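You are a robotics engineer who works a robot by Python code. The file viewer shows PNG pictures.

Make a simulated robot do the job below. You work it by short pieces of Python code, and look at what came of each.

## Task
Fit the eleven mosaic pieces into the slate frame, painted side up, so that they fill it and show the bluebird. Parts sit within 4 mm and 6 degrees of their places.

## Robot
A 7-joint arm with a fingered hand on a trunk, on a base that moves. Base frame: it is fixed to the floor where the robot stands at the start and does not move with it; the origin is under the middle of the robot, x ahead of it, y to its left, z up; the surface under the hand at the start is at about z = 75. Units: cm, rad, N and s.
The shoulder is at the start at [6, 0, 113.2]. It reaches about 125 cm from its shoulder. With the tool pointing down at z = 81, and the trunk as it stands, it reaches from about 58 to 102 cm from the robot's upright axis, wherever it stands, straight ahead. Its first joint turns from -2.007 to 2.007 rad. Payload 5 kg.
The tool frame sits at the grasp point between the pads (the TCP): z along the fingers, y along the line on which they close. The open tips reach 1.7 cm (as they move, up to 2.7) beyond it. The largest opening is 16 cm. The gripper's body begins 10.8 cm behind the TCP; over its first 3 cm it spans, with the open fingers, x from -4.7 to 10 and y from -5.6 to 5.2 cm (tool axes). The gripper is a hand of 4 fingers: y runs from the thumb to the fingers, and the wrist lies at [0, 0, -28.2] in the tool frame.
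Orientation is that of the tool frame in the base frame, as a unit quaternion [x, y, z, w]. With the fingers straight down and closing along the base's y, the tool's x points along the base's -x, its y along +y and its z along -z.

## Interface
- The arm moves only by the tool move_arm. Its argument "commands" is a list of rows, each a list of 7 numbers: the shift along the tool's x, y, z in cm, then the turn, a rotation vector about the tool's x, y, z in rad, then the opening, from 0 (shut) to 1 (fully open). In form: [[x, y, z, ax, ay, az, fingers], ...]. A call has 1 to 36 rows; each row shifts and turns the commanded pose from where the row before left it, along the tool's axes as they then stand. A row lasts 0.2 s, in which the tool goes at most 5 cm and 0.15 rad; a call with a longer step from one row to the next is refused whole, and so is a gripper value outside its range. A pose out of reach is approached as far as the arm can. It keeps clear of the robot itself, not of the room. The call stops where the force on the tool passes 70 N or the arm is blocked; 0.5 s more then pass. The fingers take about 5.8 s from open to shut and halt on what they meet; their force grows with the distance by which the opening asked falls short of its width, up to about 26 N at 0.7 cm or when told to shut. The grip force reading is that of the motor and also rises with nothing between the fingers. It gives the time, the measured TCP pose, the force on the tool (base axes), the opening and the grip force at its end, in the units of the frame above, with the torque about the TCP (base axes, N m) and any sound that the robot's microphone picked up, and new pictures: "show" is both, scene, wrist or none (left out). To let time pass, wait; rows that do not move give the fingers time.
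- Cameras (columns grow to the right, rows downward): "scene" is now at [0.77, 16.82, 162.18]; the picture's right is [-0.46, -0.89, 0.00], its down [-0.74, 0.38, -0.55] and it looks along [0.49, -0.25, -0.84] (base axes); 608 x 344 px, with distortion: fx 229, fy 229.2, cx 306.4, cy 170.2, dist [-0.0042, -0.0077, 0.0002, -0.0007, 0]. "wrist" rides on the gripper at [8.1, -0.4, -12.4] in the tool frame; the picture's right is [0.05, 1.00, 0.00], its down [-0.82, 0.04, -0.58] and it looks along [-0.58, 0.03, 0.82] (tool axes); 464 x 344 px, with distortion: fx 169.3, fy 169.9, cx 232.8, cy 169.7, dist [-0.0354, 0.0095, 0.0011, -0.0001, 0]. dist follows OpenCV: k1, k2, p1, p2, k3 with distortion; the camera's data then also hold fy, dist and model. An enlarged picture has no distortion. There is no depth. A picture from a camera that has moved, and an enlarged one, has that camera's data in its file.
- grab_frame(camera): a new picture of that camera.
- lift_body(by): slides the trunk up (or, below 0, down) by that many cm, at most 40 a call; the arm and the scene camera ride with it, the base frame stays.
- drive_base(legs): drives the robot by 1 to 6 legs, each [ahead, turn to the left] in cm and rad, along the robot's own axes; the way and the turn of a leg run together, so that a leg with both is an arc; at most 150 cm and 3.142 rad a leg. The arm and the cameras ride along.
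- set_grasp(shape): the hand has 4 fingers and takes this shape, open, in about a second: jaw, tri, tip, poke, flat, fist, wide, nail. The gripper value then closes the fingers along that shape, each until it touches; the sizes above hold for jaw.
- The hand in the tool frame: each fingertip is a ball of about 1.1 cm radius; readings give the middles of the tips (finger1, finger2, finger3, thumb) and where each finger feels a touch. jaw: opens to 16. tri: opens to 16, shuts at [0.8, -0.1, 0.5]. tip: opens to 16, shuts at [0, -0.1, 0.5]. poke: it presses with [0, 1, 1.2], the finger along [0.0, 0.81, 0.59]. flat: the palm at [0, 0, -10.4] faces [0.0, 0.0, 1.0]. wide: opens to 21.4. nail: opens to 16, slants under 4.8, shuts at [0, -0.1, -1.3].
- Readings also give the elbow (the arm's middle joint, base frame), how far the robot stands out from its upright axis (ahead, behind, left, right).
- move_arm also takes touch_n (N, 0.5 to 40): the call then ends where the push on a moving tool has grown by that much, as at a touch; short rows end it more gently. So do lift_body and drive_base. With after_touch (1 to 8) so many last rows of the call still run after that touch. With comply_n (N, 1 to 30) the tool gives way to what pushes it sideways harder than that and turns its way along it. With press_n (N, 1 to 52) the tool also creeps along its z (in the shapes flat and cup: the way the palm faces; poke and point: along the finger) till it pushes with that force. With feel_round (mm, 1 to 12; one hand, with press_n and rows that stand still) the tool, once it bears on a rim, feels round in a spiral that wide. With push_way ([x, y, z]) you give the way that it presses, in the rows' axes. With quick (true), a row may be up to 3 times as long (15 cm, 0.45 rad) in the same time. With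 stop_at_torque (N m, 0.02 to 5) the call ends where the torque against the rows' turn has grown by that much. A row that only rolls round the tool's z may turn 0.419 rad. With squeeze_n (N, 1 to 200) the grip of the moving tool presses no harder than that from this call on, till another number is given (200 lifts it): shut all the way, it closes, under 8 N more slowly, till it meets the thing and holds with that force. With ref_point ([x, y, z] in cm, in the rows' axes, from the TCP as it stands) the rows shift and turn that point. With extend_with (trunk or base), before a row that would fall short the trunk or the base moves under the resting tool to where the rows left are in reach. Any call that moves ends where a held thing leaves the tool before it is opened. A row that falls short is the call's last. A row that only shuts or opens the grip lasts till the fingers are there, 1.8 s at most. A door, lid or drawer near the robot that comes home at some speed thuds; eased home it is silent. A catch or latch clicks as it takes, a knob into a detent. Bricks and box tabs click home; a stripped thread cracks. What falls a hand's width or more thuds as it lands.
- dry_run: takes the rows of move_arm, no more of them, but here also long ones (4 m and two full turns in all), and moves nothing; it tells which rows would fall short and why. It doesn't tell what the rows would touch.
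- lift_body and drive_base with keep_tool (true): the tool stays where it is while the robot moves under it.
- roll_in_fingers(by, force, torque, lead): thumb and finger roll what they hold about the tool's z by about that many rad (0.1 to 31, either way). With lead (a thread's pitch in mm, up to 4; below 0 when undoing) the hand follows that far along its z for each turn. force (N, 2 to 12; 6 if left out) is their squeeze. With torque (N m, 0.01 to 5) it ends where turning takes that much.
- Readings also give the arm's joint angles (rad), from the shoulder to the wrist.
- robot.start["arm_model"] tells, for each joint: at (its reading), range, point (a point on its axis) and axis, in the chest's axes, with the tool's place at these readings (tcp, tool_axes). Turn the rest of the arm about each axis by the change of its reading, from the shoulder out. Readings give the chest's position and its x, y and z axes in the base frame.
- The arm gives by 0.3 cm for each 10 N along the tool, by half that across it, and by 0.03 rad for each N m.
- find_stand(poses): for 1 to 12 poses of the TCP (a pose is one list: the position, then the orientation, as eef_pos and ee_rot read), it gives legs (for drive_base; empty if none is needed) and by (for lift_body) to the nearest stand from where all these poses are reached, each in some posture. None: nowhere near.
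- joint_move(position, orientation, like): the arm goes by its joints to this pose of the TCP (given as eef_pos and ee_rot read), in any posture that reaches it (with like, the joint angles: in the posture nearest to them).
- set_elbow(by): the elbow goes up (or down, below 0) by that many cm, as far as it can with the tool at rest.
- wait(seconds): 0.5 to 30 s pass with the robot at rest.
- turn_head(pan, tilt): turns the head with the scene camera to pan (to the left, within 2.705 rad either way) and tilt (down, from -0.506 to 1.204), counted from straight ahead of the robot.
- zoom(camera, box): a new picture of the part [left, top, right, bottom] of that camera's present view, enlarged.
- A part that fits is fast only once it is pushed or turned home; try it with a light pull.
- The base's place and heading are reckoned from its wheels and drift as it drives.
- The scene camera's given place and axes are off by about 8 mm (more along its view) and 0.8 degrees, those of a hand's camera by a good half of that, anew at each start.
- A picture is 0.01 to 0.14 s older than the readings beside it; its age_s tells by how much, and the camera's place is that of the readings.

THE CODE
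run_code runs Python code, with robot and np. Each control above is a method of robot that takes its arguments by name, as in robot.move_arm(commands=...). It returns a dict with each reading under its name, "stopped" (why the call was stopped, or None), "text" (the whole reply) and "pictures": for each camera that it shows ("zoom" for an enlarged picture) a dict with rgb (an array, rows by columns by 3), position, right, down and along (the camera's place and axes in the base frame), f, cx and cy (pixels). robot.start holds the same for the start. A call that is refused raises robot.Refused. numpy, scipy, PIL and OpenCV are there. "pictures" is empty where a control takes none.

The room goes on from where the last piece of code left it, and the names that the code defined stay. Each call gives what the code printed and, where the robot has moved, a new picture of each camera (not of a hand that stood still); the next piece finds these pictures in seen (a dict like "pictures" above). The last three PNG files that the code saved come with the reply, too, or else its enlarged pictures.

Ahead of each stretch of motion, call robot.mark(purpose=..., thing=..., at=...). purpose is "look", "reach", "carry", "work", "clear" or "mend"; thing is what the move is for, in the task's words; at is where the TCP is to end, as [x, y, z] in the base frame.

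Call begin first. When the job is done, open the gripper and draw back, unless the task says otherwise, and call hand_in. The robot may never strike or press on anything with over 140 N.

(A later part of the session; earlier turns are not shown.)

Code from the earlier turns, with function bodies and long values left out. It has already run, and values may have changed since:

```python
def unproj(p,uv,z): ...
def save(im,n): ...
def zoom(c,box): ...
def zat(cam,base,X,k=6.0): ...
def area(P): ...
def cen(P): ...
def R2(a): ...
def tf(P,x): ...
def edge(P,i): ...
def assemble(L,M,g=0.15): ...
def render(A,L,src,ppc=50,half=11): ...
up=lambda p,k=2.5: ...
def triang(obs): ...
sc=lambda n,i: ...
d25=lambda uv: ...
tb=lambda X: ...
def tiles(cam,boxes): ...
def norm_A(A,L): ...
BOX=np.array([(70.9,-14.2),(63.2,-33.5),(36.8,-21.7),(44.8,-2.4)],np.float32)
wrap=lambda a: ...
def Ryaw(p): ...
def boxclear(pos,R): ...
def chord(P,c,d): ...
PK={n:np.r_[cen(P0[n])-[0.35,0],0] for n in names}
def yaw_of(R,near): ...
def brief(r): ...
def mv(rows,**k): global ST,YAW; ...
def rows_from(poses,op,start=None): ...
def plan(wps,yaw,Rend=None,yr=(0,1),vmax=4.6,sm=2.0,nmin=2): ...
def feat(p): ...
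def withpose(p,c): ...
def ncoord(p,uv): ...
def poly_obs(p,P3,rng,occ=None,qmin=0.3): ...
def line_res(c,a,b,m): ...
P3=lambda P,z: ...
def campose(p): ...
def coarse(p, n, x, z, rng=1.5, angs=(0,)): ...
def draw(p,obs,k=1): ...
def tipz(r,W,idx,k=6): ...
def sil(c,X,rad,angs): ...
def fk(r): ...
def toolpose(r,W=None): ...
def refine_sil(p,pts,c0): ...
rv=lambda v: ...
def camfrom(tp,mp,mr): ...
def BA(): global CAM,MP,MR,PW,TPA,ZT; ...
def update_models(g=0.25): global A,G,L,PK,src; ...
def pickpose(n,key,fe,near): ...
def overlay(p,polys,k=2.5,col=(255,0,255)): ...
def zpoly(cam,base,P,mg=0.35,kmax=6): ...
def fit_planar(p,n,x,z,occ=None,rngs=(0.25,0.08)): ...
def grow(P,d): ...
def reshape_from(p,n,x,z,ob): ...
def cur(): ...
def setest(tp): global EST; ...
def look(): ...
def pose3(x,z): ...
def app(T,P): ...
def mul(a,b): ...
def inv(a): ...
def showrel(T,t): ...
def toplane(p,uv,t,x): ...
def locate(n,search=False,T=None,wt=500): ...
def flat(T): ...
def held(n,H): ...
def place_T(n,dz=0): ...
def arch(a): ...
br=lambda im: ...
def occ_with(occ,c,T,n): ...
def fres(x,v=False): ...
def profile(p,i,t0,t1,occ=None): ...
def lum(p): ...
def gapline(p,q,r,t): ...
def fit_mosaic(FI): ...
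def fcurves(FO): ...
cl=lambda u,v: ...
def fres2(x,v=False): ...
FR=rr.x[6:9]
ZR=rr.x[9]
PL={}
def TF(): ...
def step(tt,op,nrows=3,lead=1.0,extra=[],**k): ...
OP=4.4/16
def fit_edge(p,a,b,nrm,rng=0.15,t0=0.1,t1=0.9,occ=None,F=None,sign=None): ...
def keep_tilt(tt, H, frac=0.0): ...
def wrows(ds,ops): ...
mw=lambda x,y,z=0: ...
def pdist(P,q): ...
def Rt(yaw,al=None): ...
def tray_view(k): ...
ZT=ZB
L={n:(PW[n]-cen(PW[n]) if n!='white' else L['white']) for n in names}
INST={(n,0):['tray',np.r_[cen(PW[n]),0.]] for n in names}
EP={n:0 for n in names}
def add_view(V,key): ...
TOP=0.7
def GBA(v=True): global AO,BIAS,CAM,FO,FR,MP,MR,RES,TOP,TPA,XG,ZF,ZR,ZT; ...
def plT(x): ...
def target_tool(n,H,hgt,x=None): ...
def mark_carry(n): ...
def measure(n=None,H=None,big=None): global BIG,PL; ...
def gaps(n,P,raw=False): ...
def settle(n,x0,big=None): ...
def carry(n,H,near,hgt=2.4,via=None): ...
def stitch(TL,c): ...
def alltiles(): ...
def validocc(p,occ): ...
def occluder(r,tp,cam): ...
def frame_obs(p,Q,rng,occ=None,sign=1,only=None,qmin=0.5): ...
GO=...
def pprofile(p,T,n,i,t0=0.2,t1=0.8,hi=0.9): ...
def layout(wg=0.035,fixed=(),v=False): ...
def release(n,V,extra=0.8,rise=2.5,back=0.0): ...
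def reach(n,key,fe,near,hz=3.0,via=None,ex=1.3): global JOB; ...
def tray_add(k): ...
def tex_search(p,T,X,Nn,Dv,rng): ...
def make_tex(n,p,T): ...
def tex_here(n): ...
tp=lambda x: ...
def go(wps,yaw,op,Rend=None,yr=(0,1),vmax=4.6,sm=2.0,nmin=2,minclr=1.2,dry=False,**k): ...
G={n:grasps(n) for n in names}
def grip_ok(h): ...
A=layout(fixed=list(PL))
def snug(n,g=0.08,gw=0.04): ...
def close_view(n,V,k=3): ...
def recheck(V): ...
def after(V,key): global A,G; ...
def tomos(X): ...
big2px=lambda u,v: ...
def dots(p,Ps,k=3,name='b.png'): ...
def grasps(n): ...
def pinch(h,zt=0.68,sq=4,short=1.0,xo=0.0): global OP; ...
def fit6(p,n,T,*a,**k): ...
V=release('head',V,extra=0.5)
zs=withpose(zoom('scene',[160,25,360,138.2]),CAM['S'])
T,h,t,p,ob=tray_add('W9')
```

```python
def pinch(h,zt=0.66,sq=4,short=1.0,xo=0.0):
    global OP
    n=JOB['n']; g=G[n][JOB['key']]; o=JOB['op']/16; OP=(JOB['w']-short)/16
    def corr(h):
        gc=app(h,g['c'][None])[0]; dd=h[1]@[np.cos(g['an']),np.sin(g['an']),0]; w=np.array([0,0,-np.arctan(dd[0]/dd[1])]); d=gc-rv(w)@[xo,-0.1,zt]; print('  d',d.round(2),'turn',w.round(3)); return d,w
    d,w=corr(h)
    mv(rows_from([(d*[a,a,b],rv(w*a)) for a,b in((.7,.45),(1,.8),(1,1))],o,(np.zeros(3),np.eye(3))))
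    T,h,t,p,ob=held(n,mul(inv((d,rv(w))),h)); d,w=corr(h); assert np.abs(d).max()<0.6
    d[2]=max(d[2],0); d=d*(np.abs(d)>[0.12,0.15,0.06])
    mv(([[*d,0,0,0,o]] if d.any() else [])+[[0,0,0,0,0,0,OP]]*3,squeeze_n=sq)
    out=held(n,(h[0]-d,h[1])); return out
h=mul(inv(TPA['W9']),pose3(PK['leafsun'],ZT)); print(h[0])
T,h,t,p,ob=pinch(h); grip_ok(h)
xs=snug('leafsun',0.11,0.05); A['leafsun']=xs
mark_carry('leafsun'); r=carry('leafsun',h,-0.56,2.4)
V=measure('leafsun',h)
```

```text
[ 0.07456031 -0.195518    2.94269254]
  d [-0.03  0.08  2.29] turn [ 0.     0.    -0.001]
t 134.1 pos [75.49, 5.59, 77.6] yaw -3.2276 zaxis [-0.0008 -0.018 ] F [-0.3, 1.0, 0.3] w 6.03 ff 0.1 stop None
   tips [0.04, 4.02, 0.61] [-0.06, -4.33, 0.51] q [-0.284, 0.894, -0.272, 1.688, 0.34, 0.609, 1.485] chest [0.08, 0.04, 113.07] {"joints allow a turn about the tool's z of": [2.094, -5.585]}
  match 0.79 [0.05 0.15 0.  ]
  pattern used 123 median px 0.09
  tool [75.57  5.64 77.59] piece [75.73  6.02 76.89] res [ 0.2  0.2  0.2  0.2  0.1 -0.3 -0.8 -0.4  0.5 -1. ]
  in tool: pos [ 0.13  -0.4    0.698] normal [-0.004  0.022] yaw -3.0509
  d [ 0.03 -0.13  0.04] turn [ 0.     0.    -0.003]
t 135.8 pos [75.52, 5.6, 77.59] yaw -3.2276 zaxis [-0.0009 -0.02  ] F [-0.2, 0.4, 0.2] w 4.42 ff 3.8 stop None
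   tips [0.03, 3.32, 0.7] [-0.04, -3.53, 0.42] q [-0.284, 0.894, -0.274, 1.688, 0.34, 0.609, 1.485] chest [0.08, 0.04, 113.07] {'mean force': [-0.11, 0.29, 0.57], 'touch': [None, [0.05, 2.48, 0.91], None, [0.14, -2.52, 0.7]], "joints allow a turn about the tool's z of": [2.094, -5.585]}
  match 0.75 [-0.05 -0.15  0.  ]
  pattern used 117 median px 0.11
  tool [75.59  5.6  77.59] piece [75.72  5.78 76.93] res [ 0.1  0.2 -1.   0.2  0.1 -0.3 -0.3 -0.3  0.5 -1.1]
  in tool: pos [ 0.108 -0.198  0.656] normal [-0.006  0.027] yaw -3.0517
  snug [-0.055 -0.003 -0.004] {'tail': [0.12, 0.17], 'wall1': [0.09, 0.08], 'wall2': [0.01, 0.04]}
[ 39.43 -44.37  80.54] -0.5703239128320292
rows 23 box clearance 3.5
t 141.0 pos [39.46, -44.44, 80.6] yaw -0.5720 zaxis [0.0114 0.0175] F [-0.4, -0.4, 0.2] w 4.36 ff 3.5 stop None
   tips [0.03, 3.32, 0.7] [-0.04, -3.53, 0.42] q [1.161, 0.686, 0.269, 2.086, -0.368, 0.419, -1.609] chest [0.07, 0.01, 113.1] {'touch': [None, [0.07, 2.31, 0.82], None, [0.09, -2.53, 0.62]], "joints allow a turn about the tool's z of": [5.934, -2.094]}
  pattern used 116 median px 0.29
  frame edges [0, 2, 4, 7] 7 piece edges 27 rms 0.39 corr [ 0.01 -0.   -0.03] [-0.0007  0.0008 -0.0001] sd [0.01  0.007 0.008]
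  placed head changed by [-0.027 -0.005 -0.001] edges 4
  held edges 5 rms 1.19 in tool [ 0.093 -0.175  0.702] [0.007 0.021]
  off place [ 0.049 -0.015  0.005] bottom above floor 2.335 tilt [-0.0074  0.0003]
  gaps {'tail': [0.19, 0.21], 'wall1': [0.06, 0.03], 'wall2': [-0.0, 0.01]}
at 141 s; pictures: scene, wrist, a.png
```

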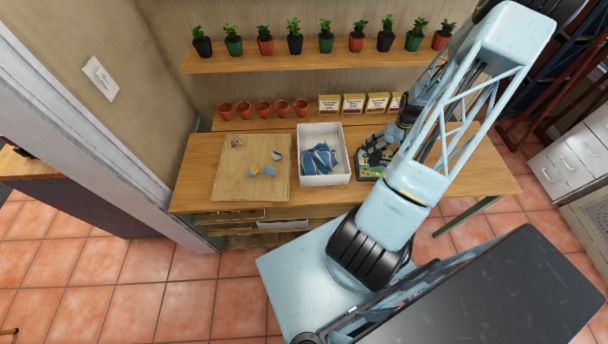

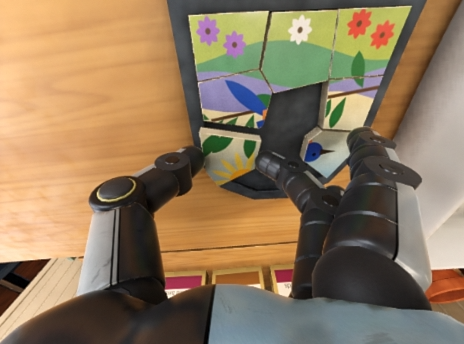

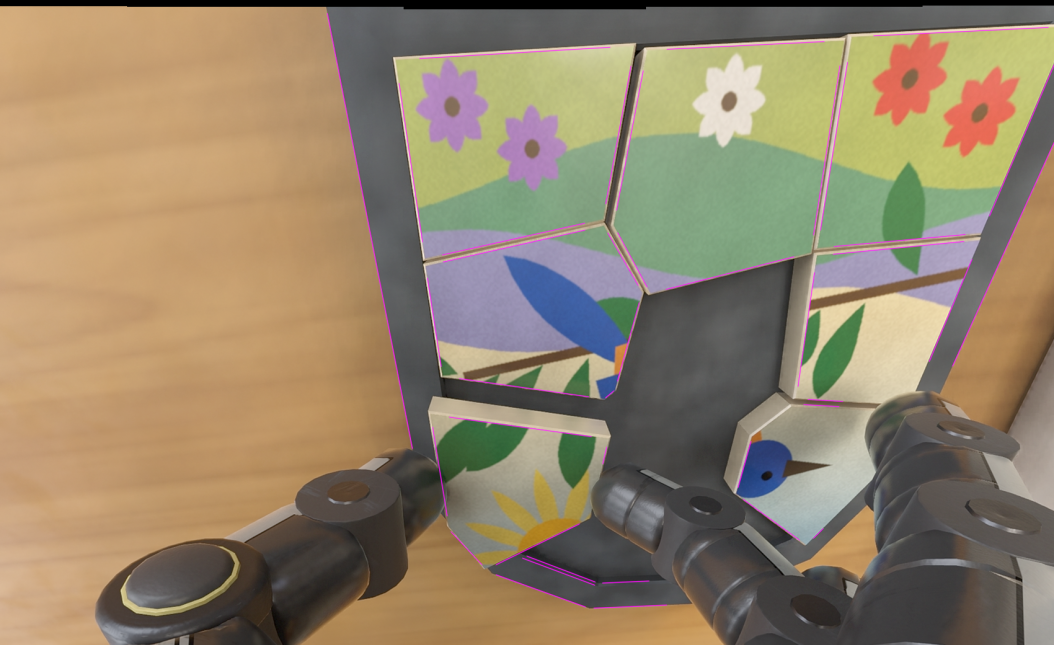

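```python
add_view(V,'F13'); xs=xs+[0.03,0.025,0.004]
r=step(keep_tilt(target_tool('leafsun',V['H'],0.9,xs),V['H']),OP,3,1.5)
V=measure('leafsun',V['H'])
```

```text
step [-0.004  0.048 -1.435] [-0.      0.     -0.0012]
t 141.9 pos [39.39, -44.29, 79.08] yaw -0.5720 zaxis [0.0114 0.0175] F [0.8, 0.6, -0.5] w 4.36 ff 4.3 stop None
   tips [0.03, 3.32, 0.7] [-0.04, -3.53, 0.42] q [1.147, 0.71, 0.253, 2.086, -0.379, 0.393, -1.599] chest [0.08, -0.01, 113.1] {'touch': [None, [0.15, 2.43, 0.82], None, [0.19, -2.55, 0.53]], "joints allow a turn about the tool's z of": [5.934, -2.094]}
  pattern used 116 median px 0.28
  frame edges [0, 1, 2, 4, 7] 10 piece edges 22 rms 0.19 corr [0.03 0.   0.  ] [-0.0007  0.0007 -0.0007] sd [0.008 0.006 0.007]
  held edges 5 rms 1.27 in tool [ 0.095 -0.174  0.7  ] [0.007 0.021]
  off place [-0.009  0.088  0.004] bottom above floor 0.913 tilt [-0.0085  0.0005]
  gaps {'tail': [0.1, 0.14], 'wall1': [0.18, 0.15], 'wall2': [0.1, 0.12]}
at 142 s; pictures: scene, wrist, a.png
```

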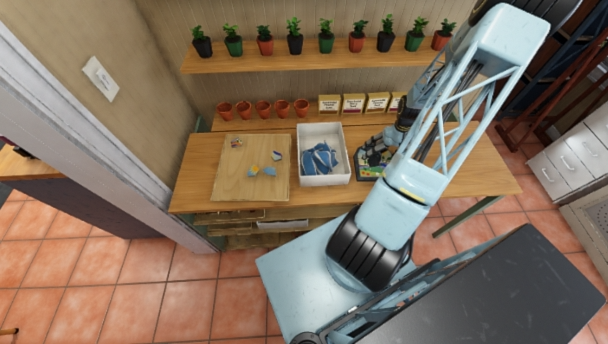

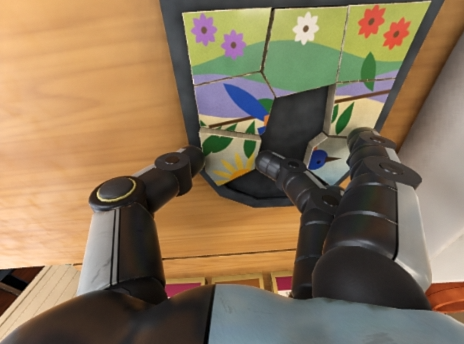

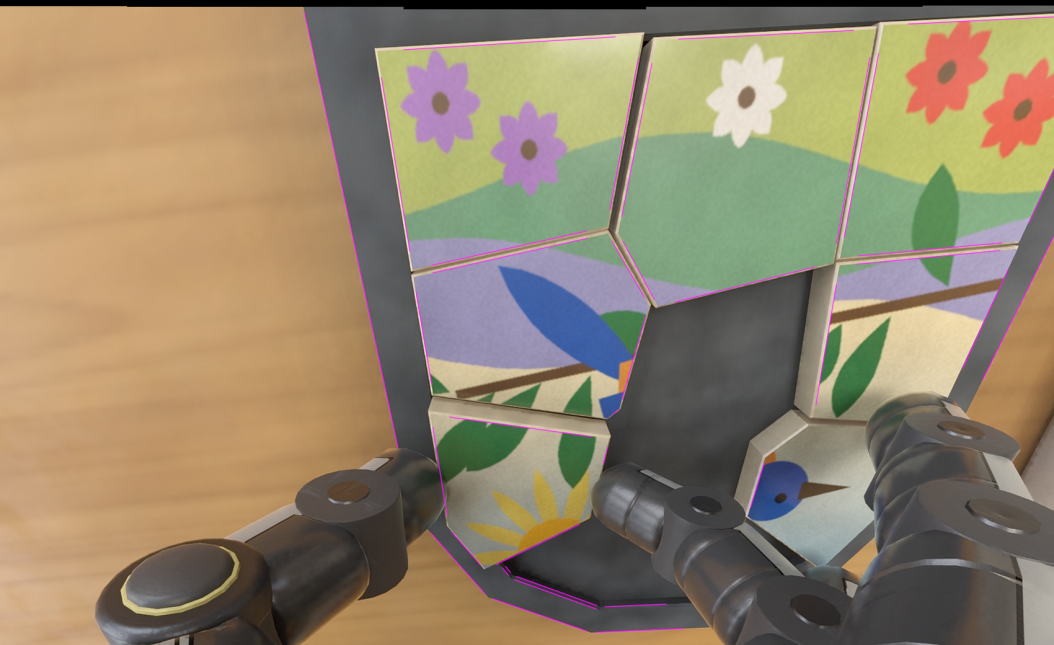

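```python
r=step(keep_tilt(target_tool('leafsun',V['H'],0.34,xs+[-0.02,-0.025,0]),V['H']),OP,2,1.3)
V=measure('leafsun',V['H'])
```

```text
step [-0.03  -0.083 -0.573] [-0.      0.      0.0005]
t 142.4 pos [39.4, -44.55, 78.66] yaw -0.5720 zaxis [0.0133 0.0169] F [0.6, 0.0, 1.0] w 4.38 ff 4.2 stop None
   tips [0.03, 3.32, 0.7] [-0.04, -3.53, 0.42] q [1.143, 0.721, 0.248, 2.08, -0.382, 0.387, -1.597] chest [0.07, 0.0, 113.11] {'touch': [None, [0.15, 2.52, 0.82], None, [0.23, -2.94, 0.98]], "joints allow a turn about the tool's z of": [5.934, -2.094]}
  pattern used 116 median px 0.31
  frame edges [0, 1, 2, 4, 7] 10 piece edges 21 rms 0.21 corr [ 0.02 -0.01  0.  ] [ 0.      0.0018 -0.0011] sd [0.008 0.006 0.007]
  held edges 5 rms 1.27 in tool [ 0.092 -0.158  0.701] [0.008 0.024]
  off place [ 0.098 -0.033  0.003] bottom above floor 0.456 tilt [-0.0087  0.0046]
  gaps {'tail': [0.23, 0.27], 'wall1': [0.01, -0.01], 'wall2': [-0.03, -0.01]}
at 142 s; pictures: scene, wrist, a.png
```

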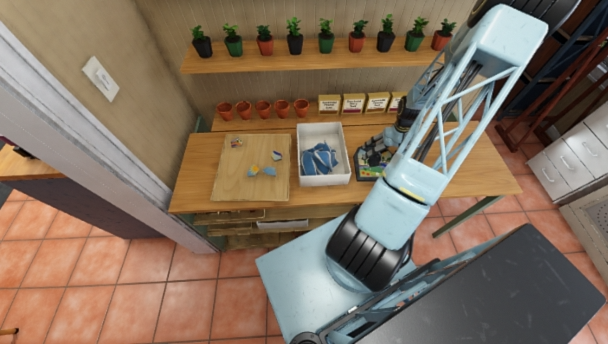

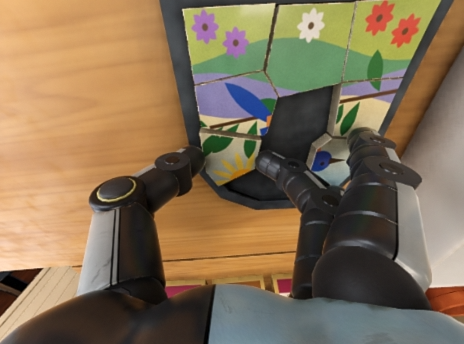

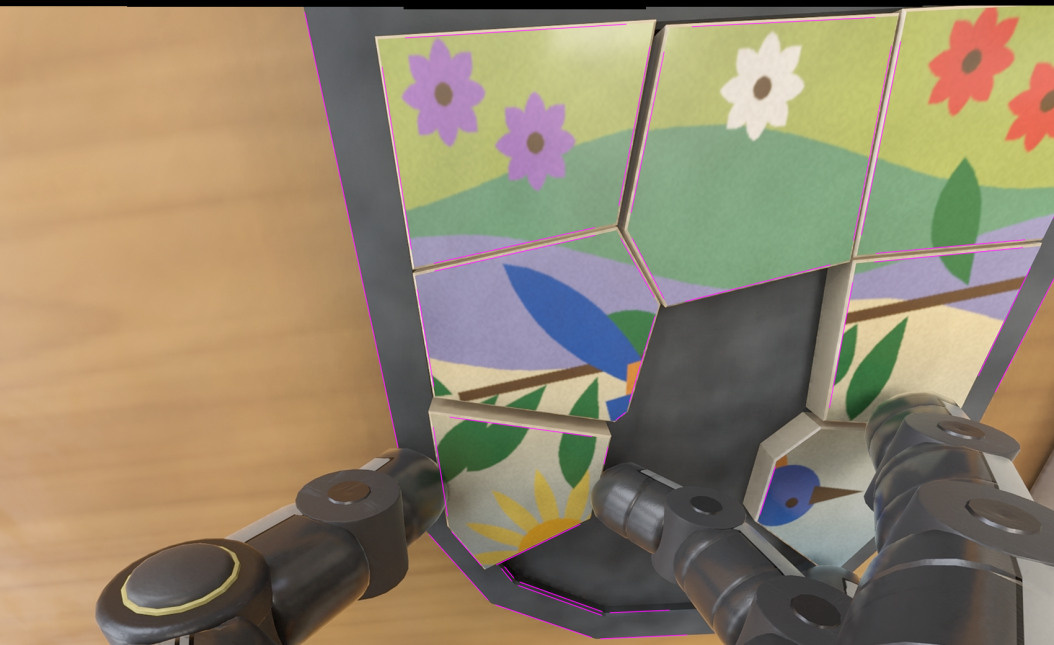

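```python
V=release('leafsun',V,extra=0.6)
if 'leafsun' in PL: after(V,'F14')
```

```text
t 144.7 pos [39.48, -44.28, 81.1] yaw -0.5720 zaxis [0.0152 0.0164] F [0.1, 0.2, 0.9] w 5.46 ff 0.1 stop None
   tips [0.02, 3.85, 0.76] [-0.01, -4.05, 0.4] q [1.162, 0.677, 0.274, 2.087, -0.367, 0.426, -1.607] chest [0.08, -0.01, 113.1] {"joints allow a turn about the tool's z of": [5.934, -2.094]}
  pattern used 123 median px 0.37
  frame edges [0, 1, 2, 4, 5, 7] 12 piece edges 26 rms 0.23 corr [ 0.05 -0.01  0.01] [-0.0005  0.0013 -0.0003] sd [0.009 0.007 0.008]
  placed head changed by [-0.046 -0.002  0.005] edges 4
  held edges 5 rms 1.03 in tool [ 0.146 -0.324  3.588] [0.002 0.015]
  off place [0.076 0.019 0.002] bottom above floor -0.022 tilt [-0.0047 -0.0055]
  gaps {'tail': [0.19, 0.23], 'wall1': [0.08, 0.06], 'wall2': [0.03, 0.06]}
  SEATED leafsun off [ 0.078  0.015 -0.002] res [ 0.4  0.7  0.2  0.2  1.2  1.2  1.2 -1.8  2.   0.6]
px median 0.13 mount [ 0.0932  0.2685 -0.1068 -0.0032  0.0025  0.0043] ZT 76.803 ZR 76.649 FR [ 40.35  -38.798  -0.476] AO [ 10.176   2.583   7.783   6.894   3.372   9.28  -10.176] TOP 0.831+-0.003 bias [-0.   -0.14] [0.08 0.05]
seam 0.154 res sd 0.016 
{'white': [0.062, 0.078, -0.002], 'red': [0.029, -0.039, -0.004], 'purple': [-0.021, 0.042, 0.004], 'tail': [-0.111, 0.049, 0.008], 'branch': [-0.029, -0.008, 0.001], 'head': [-0.009, -0.029, -0.001], 'leafsun': [-0.047, 0.006, -0.005]}
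seam 0.143 res sd 0.021
at 145 s; pictures: scene, wrist, a.png
```

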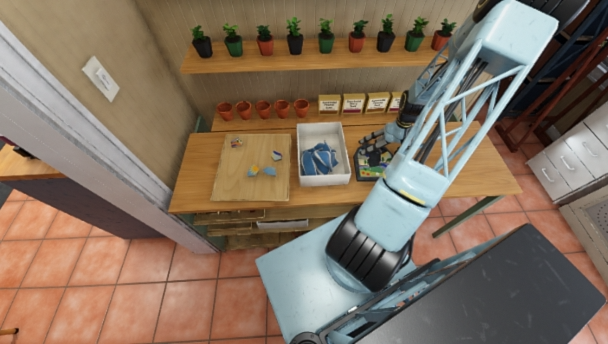

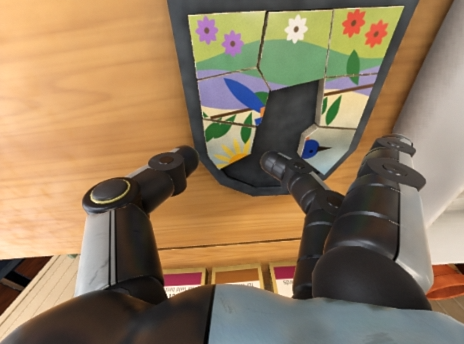

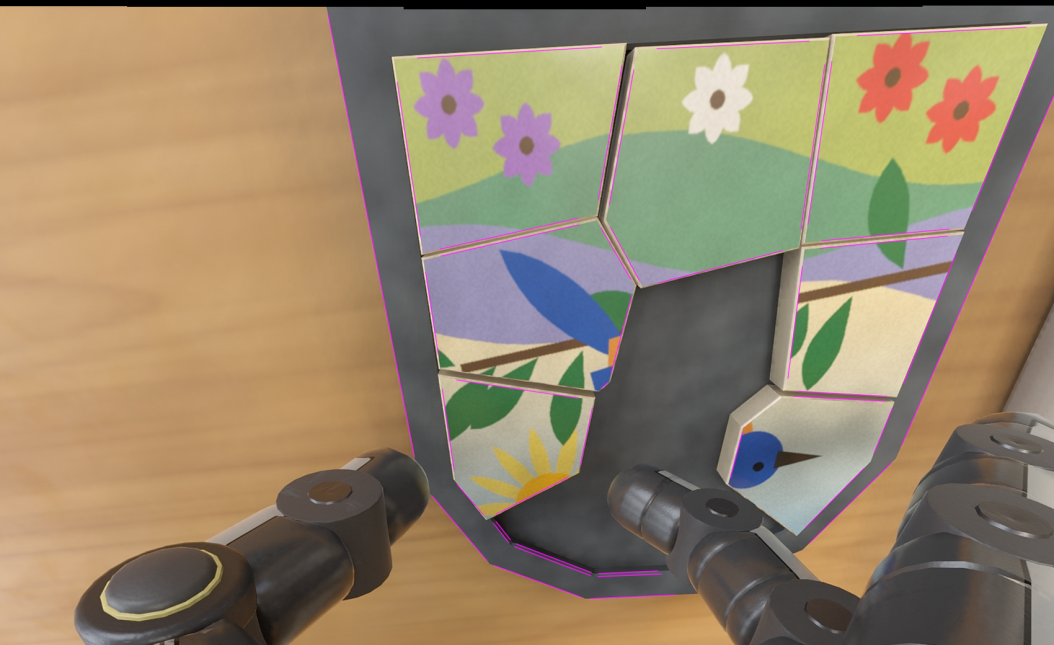

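```python
print(tomos(P3(BOX.astype(float),84)).round(1))
BOX[1]=tf(np.array([18.0,14.98]),FR); BOX[2]=tf(np.array([-11.2,13.15]),FR)
pq=tf(tf(G['sky'][(1,3)]['c'],A['sky']),FR); print(boxclear(np.r_[pq,78.4],Ryaw(-1.51)))
r=reach('sky',(1,3),3,0.91,ex=1.0,via=[[56.5,5.5,90]])
T,h,t,p,ob=tray_add('W10'); tex_here('sky'); dots(p,[app(T,L['sky'])],2.4,'a.png')
```

```text
[[ 15.9  35.9   7.4]
 [ 17.9  15.2   7.4]
 [-11.   13.6   7.4]
 [-12.7  34.4   7.4]]
2.6235393865721868
rows 17 box clearance 3.0
t 148.6 pos [56.77, 6.23, 80.09] yaw 0.9130 zaxis [-0.0116  0.0099] F [0.1, 0.2, 0.0] w 5.13 ff 0.1 stop None
   tips [0.06, 3.53, 0.53] [0.0, -3.81, 0.39] q [0.34, 0.719, 0.534, 2.189, -0.831, 0.456, -1.623] chest [0.06, 0.03, 113.14] {"joints allow a turn about the tool's z of": [6.283, -1.745]}
  match 0.81 [ 0.  0. -0.]
  tool [56.84  6.18 80.03] piece [57.14  6.37 76.87] res [ 0.   0.2  0.1 -0.7 -0.   0.2  0.1 -1.6 -0.2  0.5]
  in tool: pos [-0.336 -0.171  3.155] normal [-0.     0.016] yaw -0.9068
px median 0.13 mount [ 0.0958  0.2681 -0.1081 -0.0031  0.0026  0.0042] ZT 76.814 ZR 76.652 FR [ 40.35  -38.798  -0.477] AO [ 10.176   2.583   7.782   6.894   3.372   9.28  -10.176] TOP 0.831+-0.003 bias [-0.01 -0.15] [0.08 0.05]
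  res {'sky': 0.24, 'sun': 0.1, 'wing': 0.13}
  match 0.80 [0. 0. 0.]
  tool [56.84  6.18 80.03] piece [57.13  6.35 76.91] res [ 0.1  0.1  0.1 -0.5 -0.1  0.3  0.2 -1.5 -0.2  0.5]
  in tool: pos [-0.32  -0.173  3.122] normal [-0.     0.016] yaw -0.9064
at 149 s; pictures: scene, wrist, a.png
```

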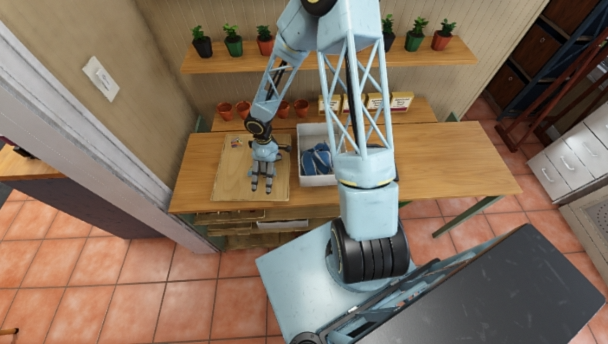

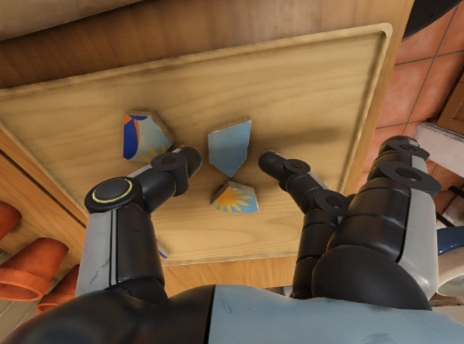

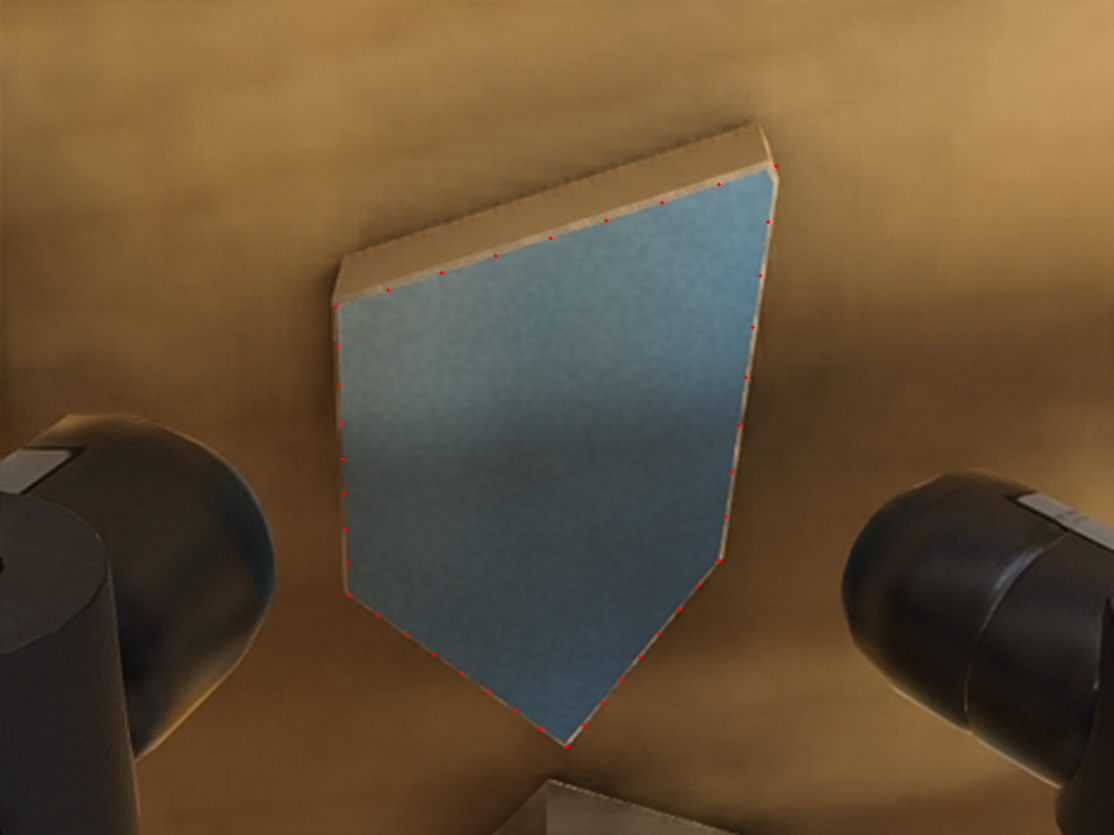

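```python
h=mul(inv(TPA['W10']),pose3(PK['sky'],ZT)); print(h[0])
T,h,t,p,ob=pinch(h,zt=0.66); grip_ok(h)
print(gaps('sky',tf(L['sky'],A['sky']))); xs=snug('sky',0.12,0.05); A['sky']=xs
mark_carry('sky'); r=carry('sky',h,-1.51,2.4)
V=measure('sky',h)
```

```text
[-0.32065445 -0.18171321  3.13720599]
  d [-0.32 -0.19  2.48] turn [0.    0.    0.003]
t 149.7 pos [57.17, 6.36, 77.53] yaw 0.9130 zaxis [-0.0116  0.0099] F [0.5, 0.0, -0.1] w 5.13 ff 0.1 stop None
   tips [0.06, 3.53, 0.53] [0.0, -3.81, 0.39] q [0.293, 0.761, 0.483, 2.173, -0.871, 0.417, -1.583] chest [0.08, 0.03, 113.14] {"joints allow a turn about the tool's z of": [6.283, -1.745]}
  match 0.78 [-0.05 -0.2   0.  ]
  tool [57.23  6.4  77.57] piece [57.16  6.3  76.96] res [-0.1  0.3 -0.3  0.   0.2 -0.1  0.  -0.2  0.1 -0. ]
  in tool: pos [ 0.131 -0.017  0.606] normal [-0.011  0.021] yaw -0.9099
  d [ 0.13 -0.02 -0.06] turn [0.    0.    0.002]
t 151.6 pos [57.15, 6.28, 77.49] yaw 0.9130 zaxis [-0.0107  0.0081] F [-0.1, -1.0, -0.9] w 3.81 ff 4.0 stop None
   tips [0.02, 2.81, 0.58] [0.0, -3.05, 0.42] q [0.295, 0.761, 0.482, 2.176, -0.873, 0.415, -1.583] chest [0.08, 0.03, 113.14] {'mean force': [0.02, 0.09, 0.02], 'touch': [None, [0.11, 1.96, 0.71], None, [-0.01, -2.03, 0.68]], "joints allow a turn about the tool's z of": [6.283, -1.745]}
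  match 0.68 [-0.05 -0.05  0.  ]
  tool [57.2   6.32 77.49] piece [57.17  6.39 76.84] res [-0.1  0.2 -0.5  0.1  0.1 -0.1  0.3 -1.6  0.  -0. ]
  in tool: pos [-0.031  0.056  0.647] normal [-0.004  0.011] yaw -0.9073
{'head': [0.13, 0.15], 'wall6': [0.03, 0.05], 'wall7': [0.03, 0.03]}
  snug [-0.018  0.007  0.002] {'head': [0.11, 0.12], 'wall6': [0.05, 0.06], 'wall7': [0.05, 0.04]}
[ 47.04 -39.91  80.53] -1.5146783630139506
rows 21 box clearance 2.6
t 156.4 pos [46.86, -39.81, 80.48] yaw -1.5171 zaxis [ 0.01  -0.004] F [0.2, 0.2, -0.4] w 3.79 ff 3.4 stop None
   tips [0.02, 2.81, 0.58] [0.0, -3.05, 0.42] q [0.845, 0.681, 0.084, 2.058, -0.129, 0.398, -0.714] chest [0.07, 0.0, 113.11] {'touch': [None, [0.09, 2.0, 0.62], None, [-0.03, -2.1, 0.6]], "joints allow a turn about the tool's z of": [4.887, -3.142]}
  frame edges [0, 1, 2, 3, 5, 6] 10 piece edges 28 rms 0.39 corr [-0.04  0.    0.02] [0.0005 0.0001 0.    ] sd [0.006 0.01  0.008]
  placed head changed by [-0.025 -0.011  0.002] edges 5
  held edges 5 rms 0.31 in tool [-0.031  0.066  0.67 ] [-0.006  0.028]
  off place [-0.191 -0.055 -0.005] bottom above floor 2.303 tilt [0.018  0.0081]
  gaps {'head': [-0.01, 0.03], 'wall6': [0.25, 0.28], 'wall7': [0.26, 0.27]}
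at 156 s; pictures: scene, wrist, a.png
```

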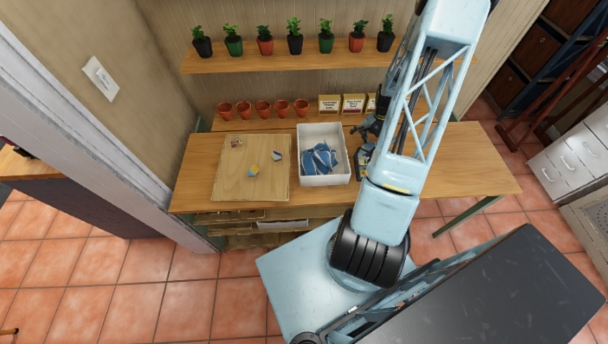

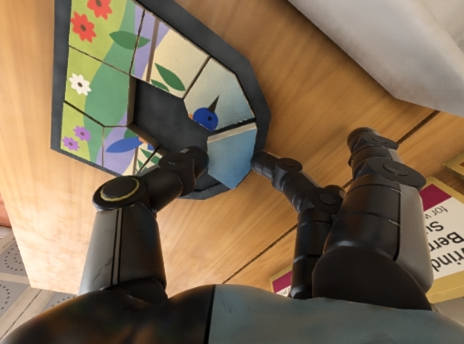

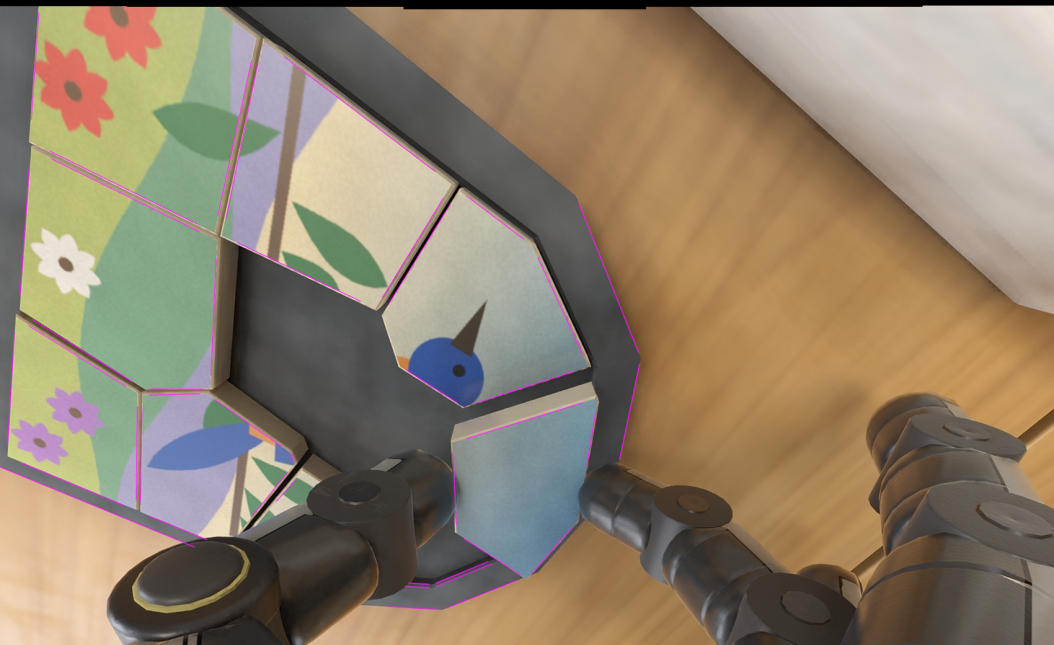

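```python
def refit(V,ns):
    for n in ns:
        xw,ob,e=fit_planar(V['p'],n,flat(plT(PL[n])),ZR+TOP,V['occ'],(0.08,0.04)); x=flat(mul(inv(TF()),pose3(xw,0))); x[2]=PL[n][2]+wrap(x[2]-PL[n][2])
        print('   refit',n,(x-PL[n]).round(3),[m['i'] for m in ob],e.round(1))
        if len(ob)>=4 and np.median(abs(e))<0.6: PL[n]=x
refit(V,['head','branch']); xs=snug('sky',0.12,0.05)
r=step(keep_tilt(target_tool('sky',V['H'],1.55,xs),V['H'],0.0),OP,2,1.5)
V=measure('sky',V['H'])
```

```text
refit head [0.001 0.002 0.001] [0, 1, 2, 3, 4, 5] [ 1.1  1.  -0.3  0.1 -1.2 -0.2  0.9  0.9  0.6  0.5 -1.2 -0.8]
   refit branch [-0.001 -0.001 -0.   ] [0, 1, 2, 3] [ 0.3  0.6  0.9 -0.8 -0.1  1.9 -0.1 -0. ]
  snug [-0.004  0.013  0.001] {'head': [0.11, 0.13], 'wall6': [0.05, 0.05], 'wall7': [0.05, 0.04]}
  step [ 0.215 -0.027 -0.753] [0.     0.     0.0064]
t 157.2 pos [47.0, -39.99, 79.68] yaw -1.5156 zaxis [0.0112 0.0031] F [0.5, -0.1, 0.2] w 3.79 ff 4.1 stop None
   tips [0.02, 2.81, 0.58] [0.0, -3.05, 0.42] q [0.852, 0.698, 0.091, 2.051, -0.126, 0.391, -0.721] chest [0.09, 0.01, 113.11] {'touch': [None, [-0.01, 1.97, 0.77], None, [0.06, -2.14, 0.6]], "joints allow a turn about the tool's z of": [4.887, -3.142]}
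  frame edges [0, 1, 2, 3, 5, 6, 7] 11 piece edges 28 rms 0.57 corr [ 0.05  0.02 -0.03] [-0.0007 -0.0015  0.0001] sd [0.006 0.009 0.008]
  held edges 5 rms 0.19 in tool [-0.035  0.064  0.67 ] [0.   0.03]
  off place [ 0.034  0.069 -0.007] bottom above floor 1.494 tilt [0.0154 0.0069]
  gaps {'head': [0.09, 0.16], 'wall6': [-0.02, 0.02], 'wall7': [0.03, 0.05]}
at 157 s; pictures: scene, wrist, a.png
```

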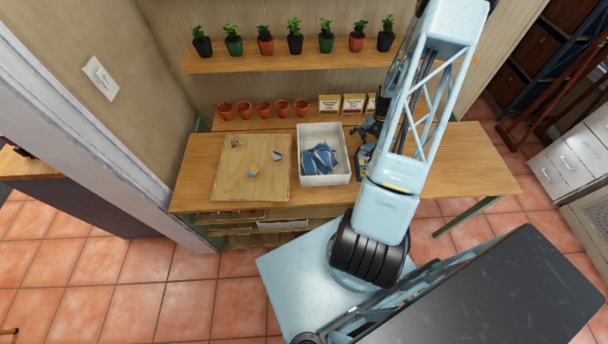

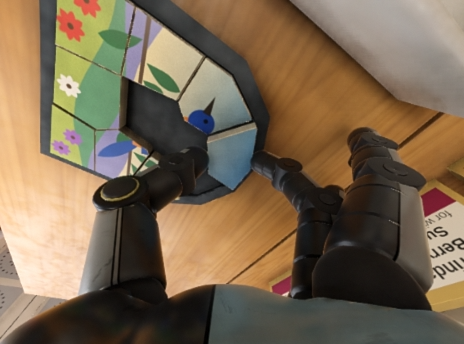

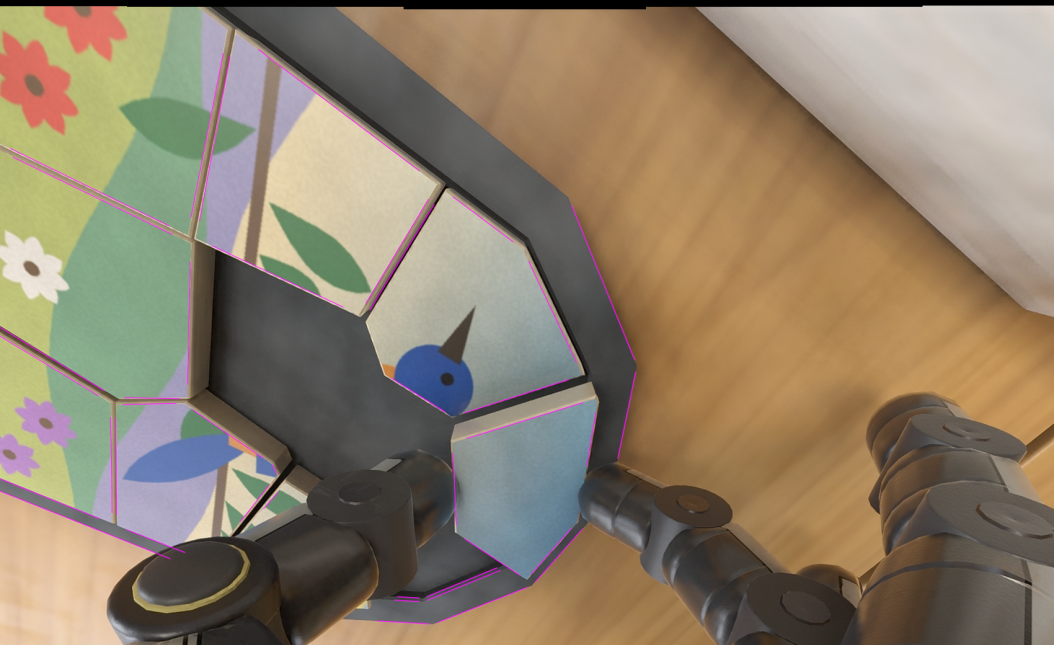

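```python
r=step(keep_tilt(target_tool('sky',V['H'],0.3,xs),V['H'],0.0),OP,3,1.2)
V=measure('sky',V['H'])
```

```text
step [-0.045 -0.034 -1.194] [ 0.     -0.      0.0081]
t 158.0 pos [47.15, -39.96, 78.54] yaw -1.5071 zaxis [0.0169 0.0034] F [2.1, 0.4, 3.3] w 3.81 ff 3.7 stop None
   tips [0.02, 2.81, 0.58] [0.0, -3.05, 0.42] q [0.853, 0.721, 0.091, 2.046, -0.131, 0.372, -0.728] chest [0.07, 0.02, 113.12] {'touch': [None, [-0.05, 2.41, 1.3], None, [0.0, -2.13, 0.56]], "joints allow a turn about the tool's z of": [4.887, -3.142]}
  frame edges [0, 1, 2, 3, 4, 5, 6, 7] 12 piece edges 26 rms 0.43 corr [-0.05 -0.02  0.03] [-0.      0.     -0.0008] sd [0.005 0.006 0.007]
  placed head changed by [-0.034  0.011  0.003] edges 4
  held edges 5 rms 0.25 in tool [-0.014  0.065  0.637] [-0.008  0.022]
  off place [0.05  0.005 0.007] bottom above floor 0.381 tilt [ 0.0106 -0.0053]
  gaps {'head': [0.19, 0.21], 'wall6': [0.03, 0.01], 'wall7': [0.01, -0.01]}
at 158 s; pictures: scene, wrist, a.png
```

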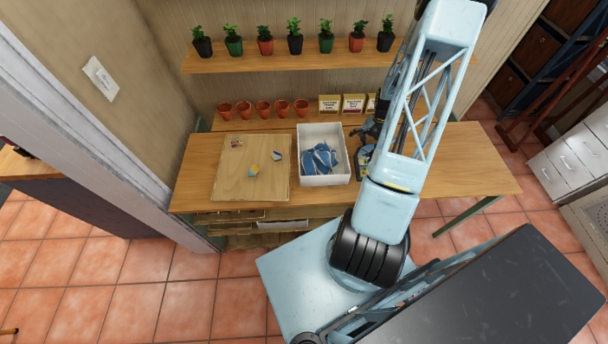

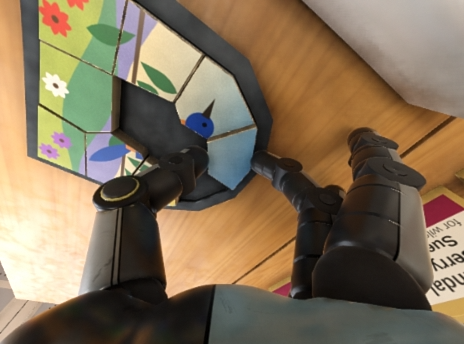

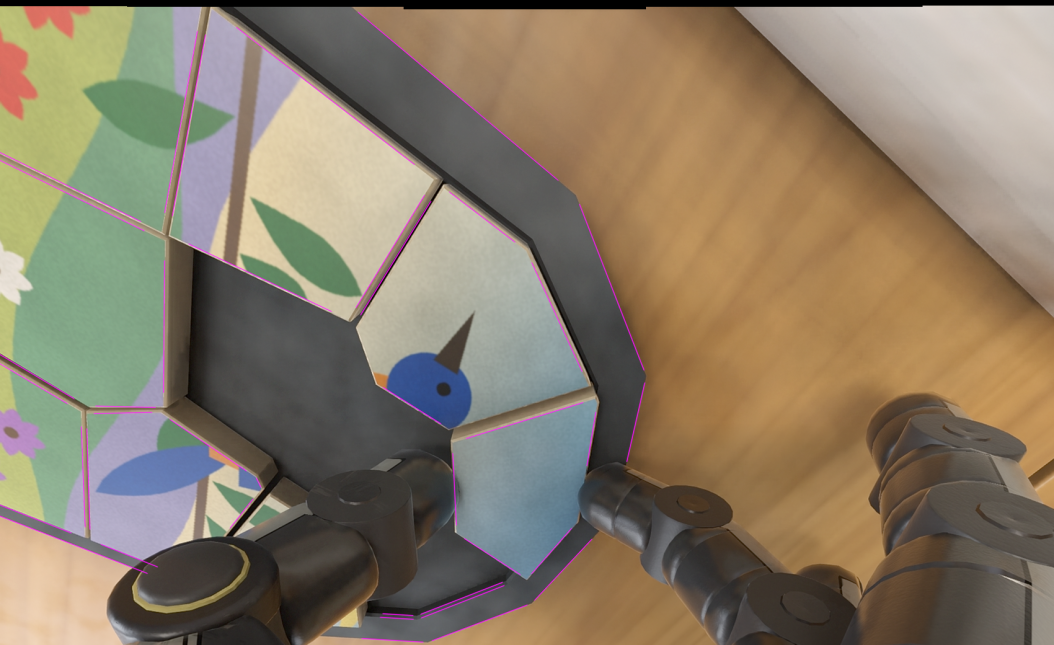

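```python
V=release('sky',V,extra=0.5)
if 'sky' in PL: after(V,'F15')
for n in ('sun','breast','wing'): print(n,gaps(n,tf(L[n],A[n])))
```

```text
t 161.2 pos [46.92, -39.99, 80.91] yaw -1.5086 zaxis [0.0098 0.0017] F [-0.6, -0.2, -0.7] w 4.61 ff 0.0 stop None
   tips [0.01, 3.41, 0.65] [-0.11, -3.47, 0.37] q [0.86, 0.674, 0.099, 2.054, -0.127, 0.41, -0.731] chest [0.09, 0.0, 113.11] {"joints allow a turn about the tool's z of": [4.887, -3.142]}
  frame edges [0, 1, 2, 3, 4, 5, 6, 7] 15 piece edges 28 rms 0.43 corr [-0.09  0.02  0.02] [ 0.0006 -0.0016 -0.0002] sd [0.006 0.008 0.008]
  held edges 5 rms 0.00 in tool [-0.068  0.113  3.567] [0.004 0.017]
  off place [ 0.026 -0.043  0.006] bottom above floor -0.075 tilt [0.0018 0.0033]
  gaps {'head': [0.22, 0.25], 'wall6': [0.07, 0.05], 'wall7': [0.03, 0.0]}
  SEATED sky off [ 0.006 -0.012  0.006] res [0.8 0.5 0.5 0.8 1.  0.7 0.8 0.7 1.  0.6]
px median 0.13 mount [ 0.096   0.2632 -0.109  -0.0031  0.0024  0.0043] ZT 76.814 ZR 76.650 FR [ 40.355 -38.798  -0.476] AO [ 10.176   2.583   7.783   6.894   3.372   9.279 -10.176] TOP 0.831+-0.003 bias [ 0.04 -0.18] [0.07 0.05]
seam 0.154 res sd 0.015 
{'white': [0.061, 0.077, -0.003], 'red': [0.029, -0.039, -0.004], 'purple': [-0.023, 0.041, 0.003], 'tail': [-0.115, 0.047, 0.008], 'branch': [-0.033, -0.01, 0.001], 'head': [-0.01, -0.028, -0.001], 'leafsun': [-0.054, 0.011, -0.008], 'sky': [-0.011, -0.02, 0.006]}
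seam 0.143 res sd 0.023 
sun {'sky': [0.14, 0.17], 'leafsun': [0.17, 0.18], 'wall0': [0.04, 0.04], 'wall1': [0.02, 0.04], 'wall7': [0.06, 0.06]}
breast {'white': [0.11, 0.1], 'branch': [0.18, 0.16], 'head': [0.1, 0.13], 'tail': [0.15, 0.19]}
wing {'tail': [0.23, 0.23], 'head': [0.15, 0.15], 'sky': [0.1, 0.14], 'leafsun': [0.13, 0.11]}
at 161 s; pictures: scene, wrist, a.png
```

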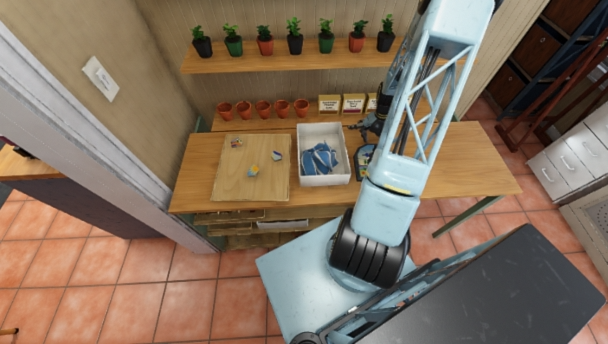

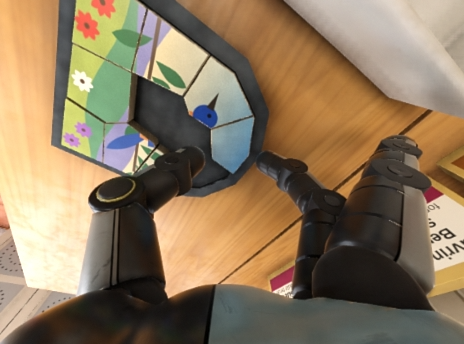

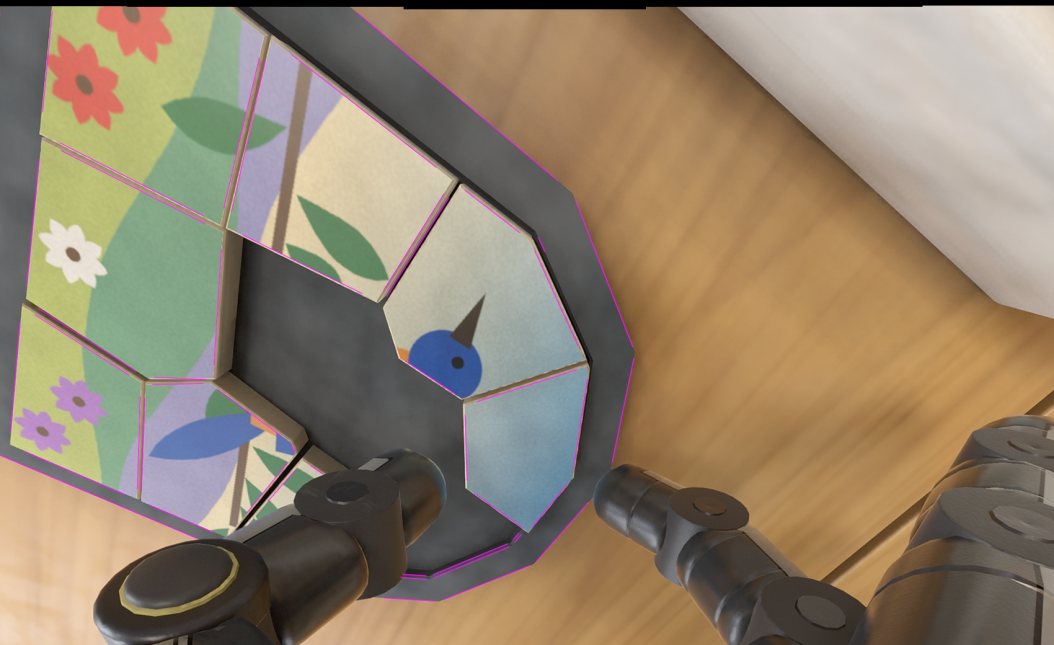

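```python
# let the head piece have its own pose from the leaves-and-rays placing on
EP['head']+=1; INST[('head',EP['head'])]=['frame',PL['head'].copy()]
GO[:]=[(k,('head',EP['head']),m) if (k in('F14','F15') and not isinstance(o,int) and o[0]=='head') else (k,o,m) for k,o,m in GO]
r=reach('sun',(1,4),4,-0.84,ex=1.2)
T,h,t,p,ob=tray_add('W11'); tex_here('sun'); dots(p,[app(T,L['sun'])],2.0,'a.png')
print({k:v[1].round(3) for k,v in INST.items() if k[0]=='head'})
```

```text
rows 18 box clearance 2.6
t 165.6 pos [60.48, 13.27, 79.48] yaw -0.8387 zaxis [0.011  0.0148] F [-0.6, -0.2, 0.2] w 5.29 ff 0.0 stop None
   tips [-0.03, 3.6, 0.59] [0.02, -3.92, 0.51] q [-0.068, 0.696, 0.195, 2.084, -0.318, 0.372, -0.216] chest [0.08, 0.04, 113.11] {"joints allow a turn about the tool's z of": [4.538, -3.491]}
  match 0.99 [ 0.05  0.05 -0.  ]
  tool [60.61 13.22 79.49] piece [60.93 13.16 76.82] res [-0.1  0.6 -0.3 -0.1  0.   0.2 -0.  -0.   0.3 -0.3  0.1 -0.5]
  in tool: pos [-0.267  0.151  2.668] normal [0.002 0.018] yaw 0.8376
px median 0.14 mount [ 0.0969  0.2628 -0.1093 -0.0031  0.0025  0.0041] ZT 76.813 ZR 76.650 FR [ 40.355 -38.798  -0.476] AO [ 10.176   2.583   7.783   6.894   3.372   9.28  -10.176] TOP 0.831+-0.003 bias [ 0.03 -0.18] [0.07 0.05]
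  res {'sun': 0.16}
  match 0.99 [0.05 0.05 0.  ]
  tool [60.61 13.22 79.49] piece [60.93 13.16 76.83] res [-0.1  0.6 -0.1 -0.2  0.   0.3 -0.  -0.1  0.5 -1.1 -0.  -0. ]
  in tool: pos [-0.265  0.148  2.664] normal [0.002 0.018] yaw 0.8383
  pattern points 132
{('head', 0): array([65.369, 22.106,  0.01 ]), ('head', 1): array([65.296, 21.878, -0.004]), ('head', 2): array([2.788, 5.195, 2.482]), ('head', 3): array([2.788, 5.195, 2.482])}
at 166 s; pictures: scene, wrist, a.png
```

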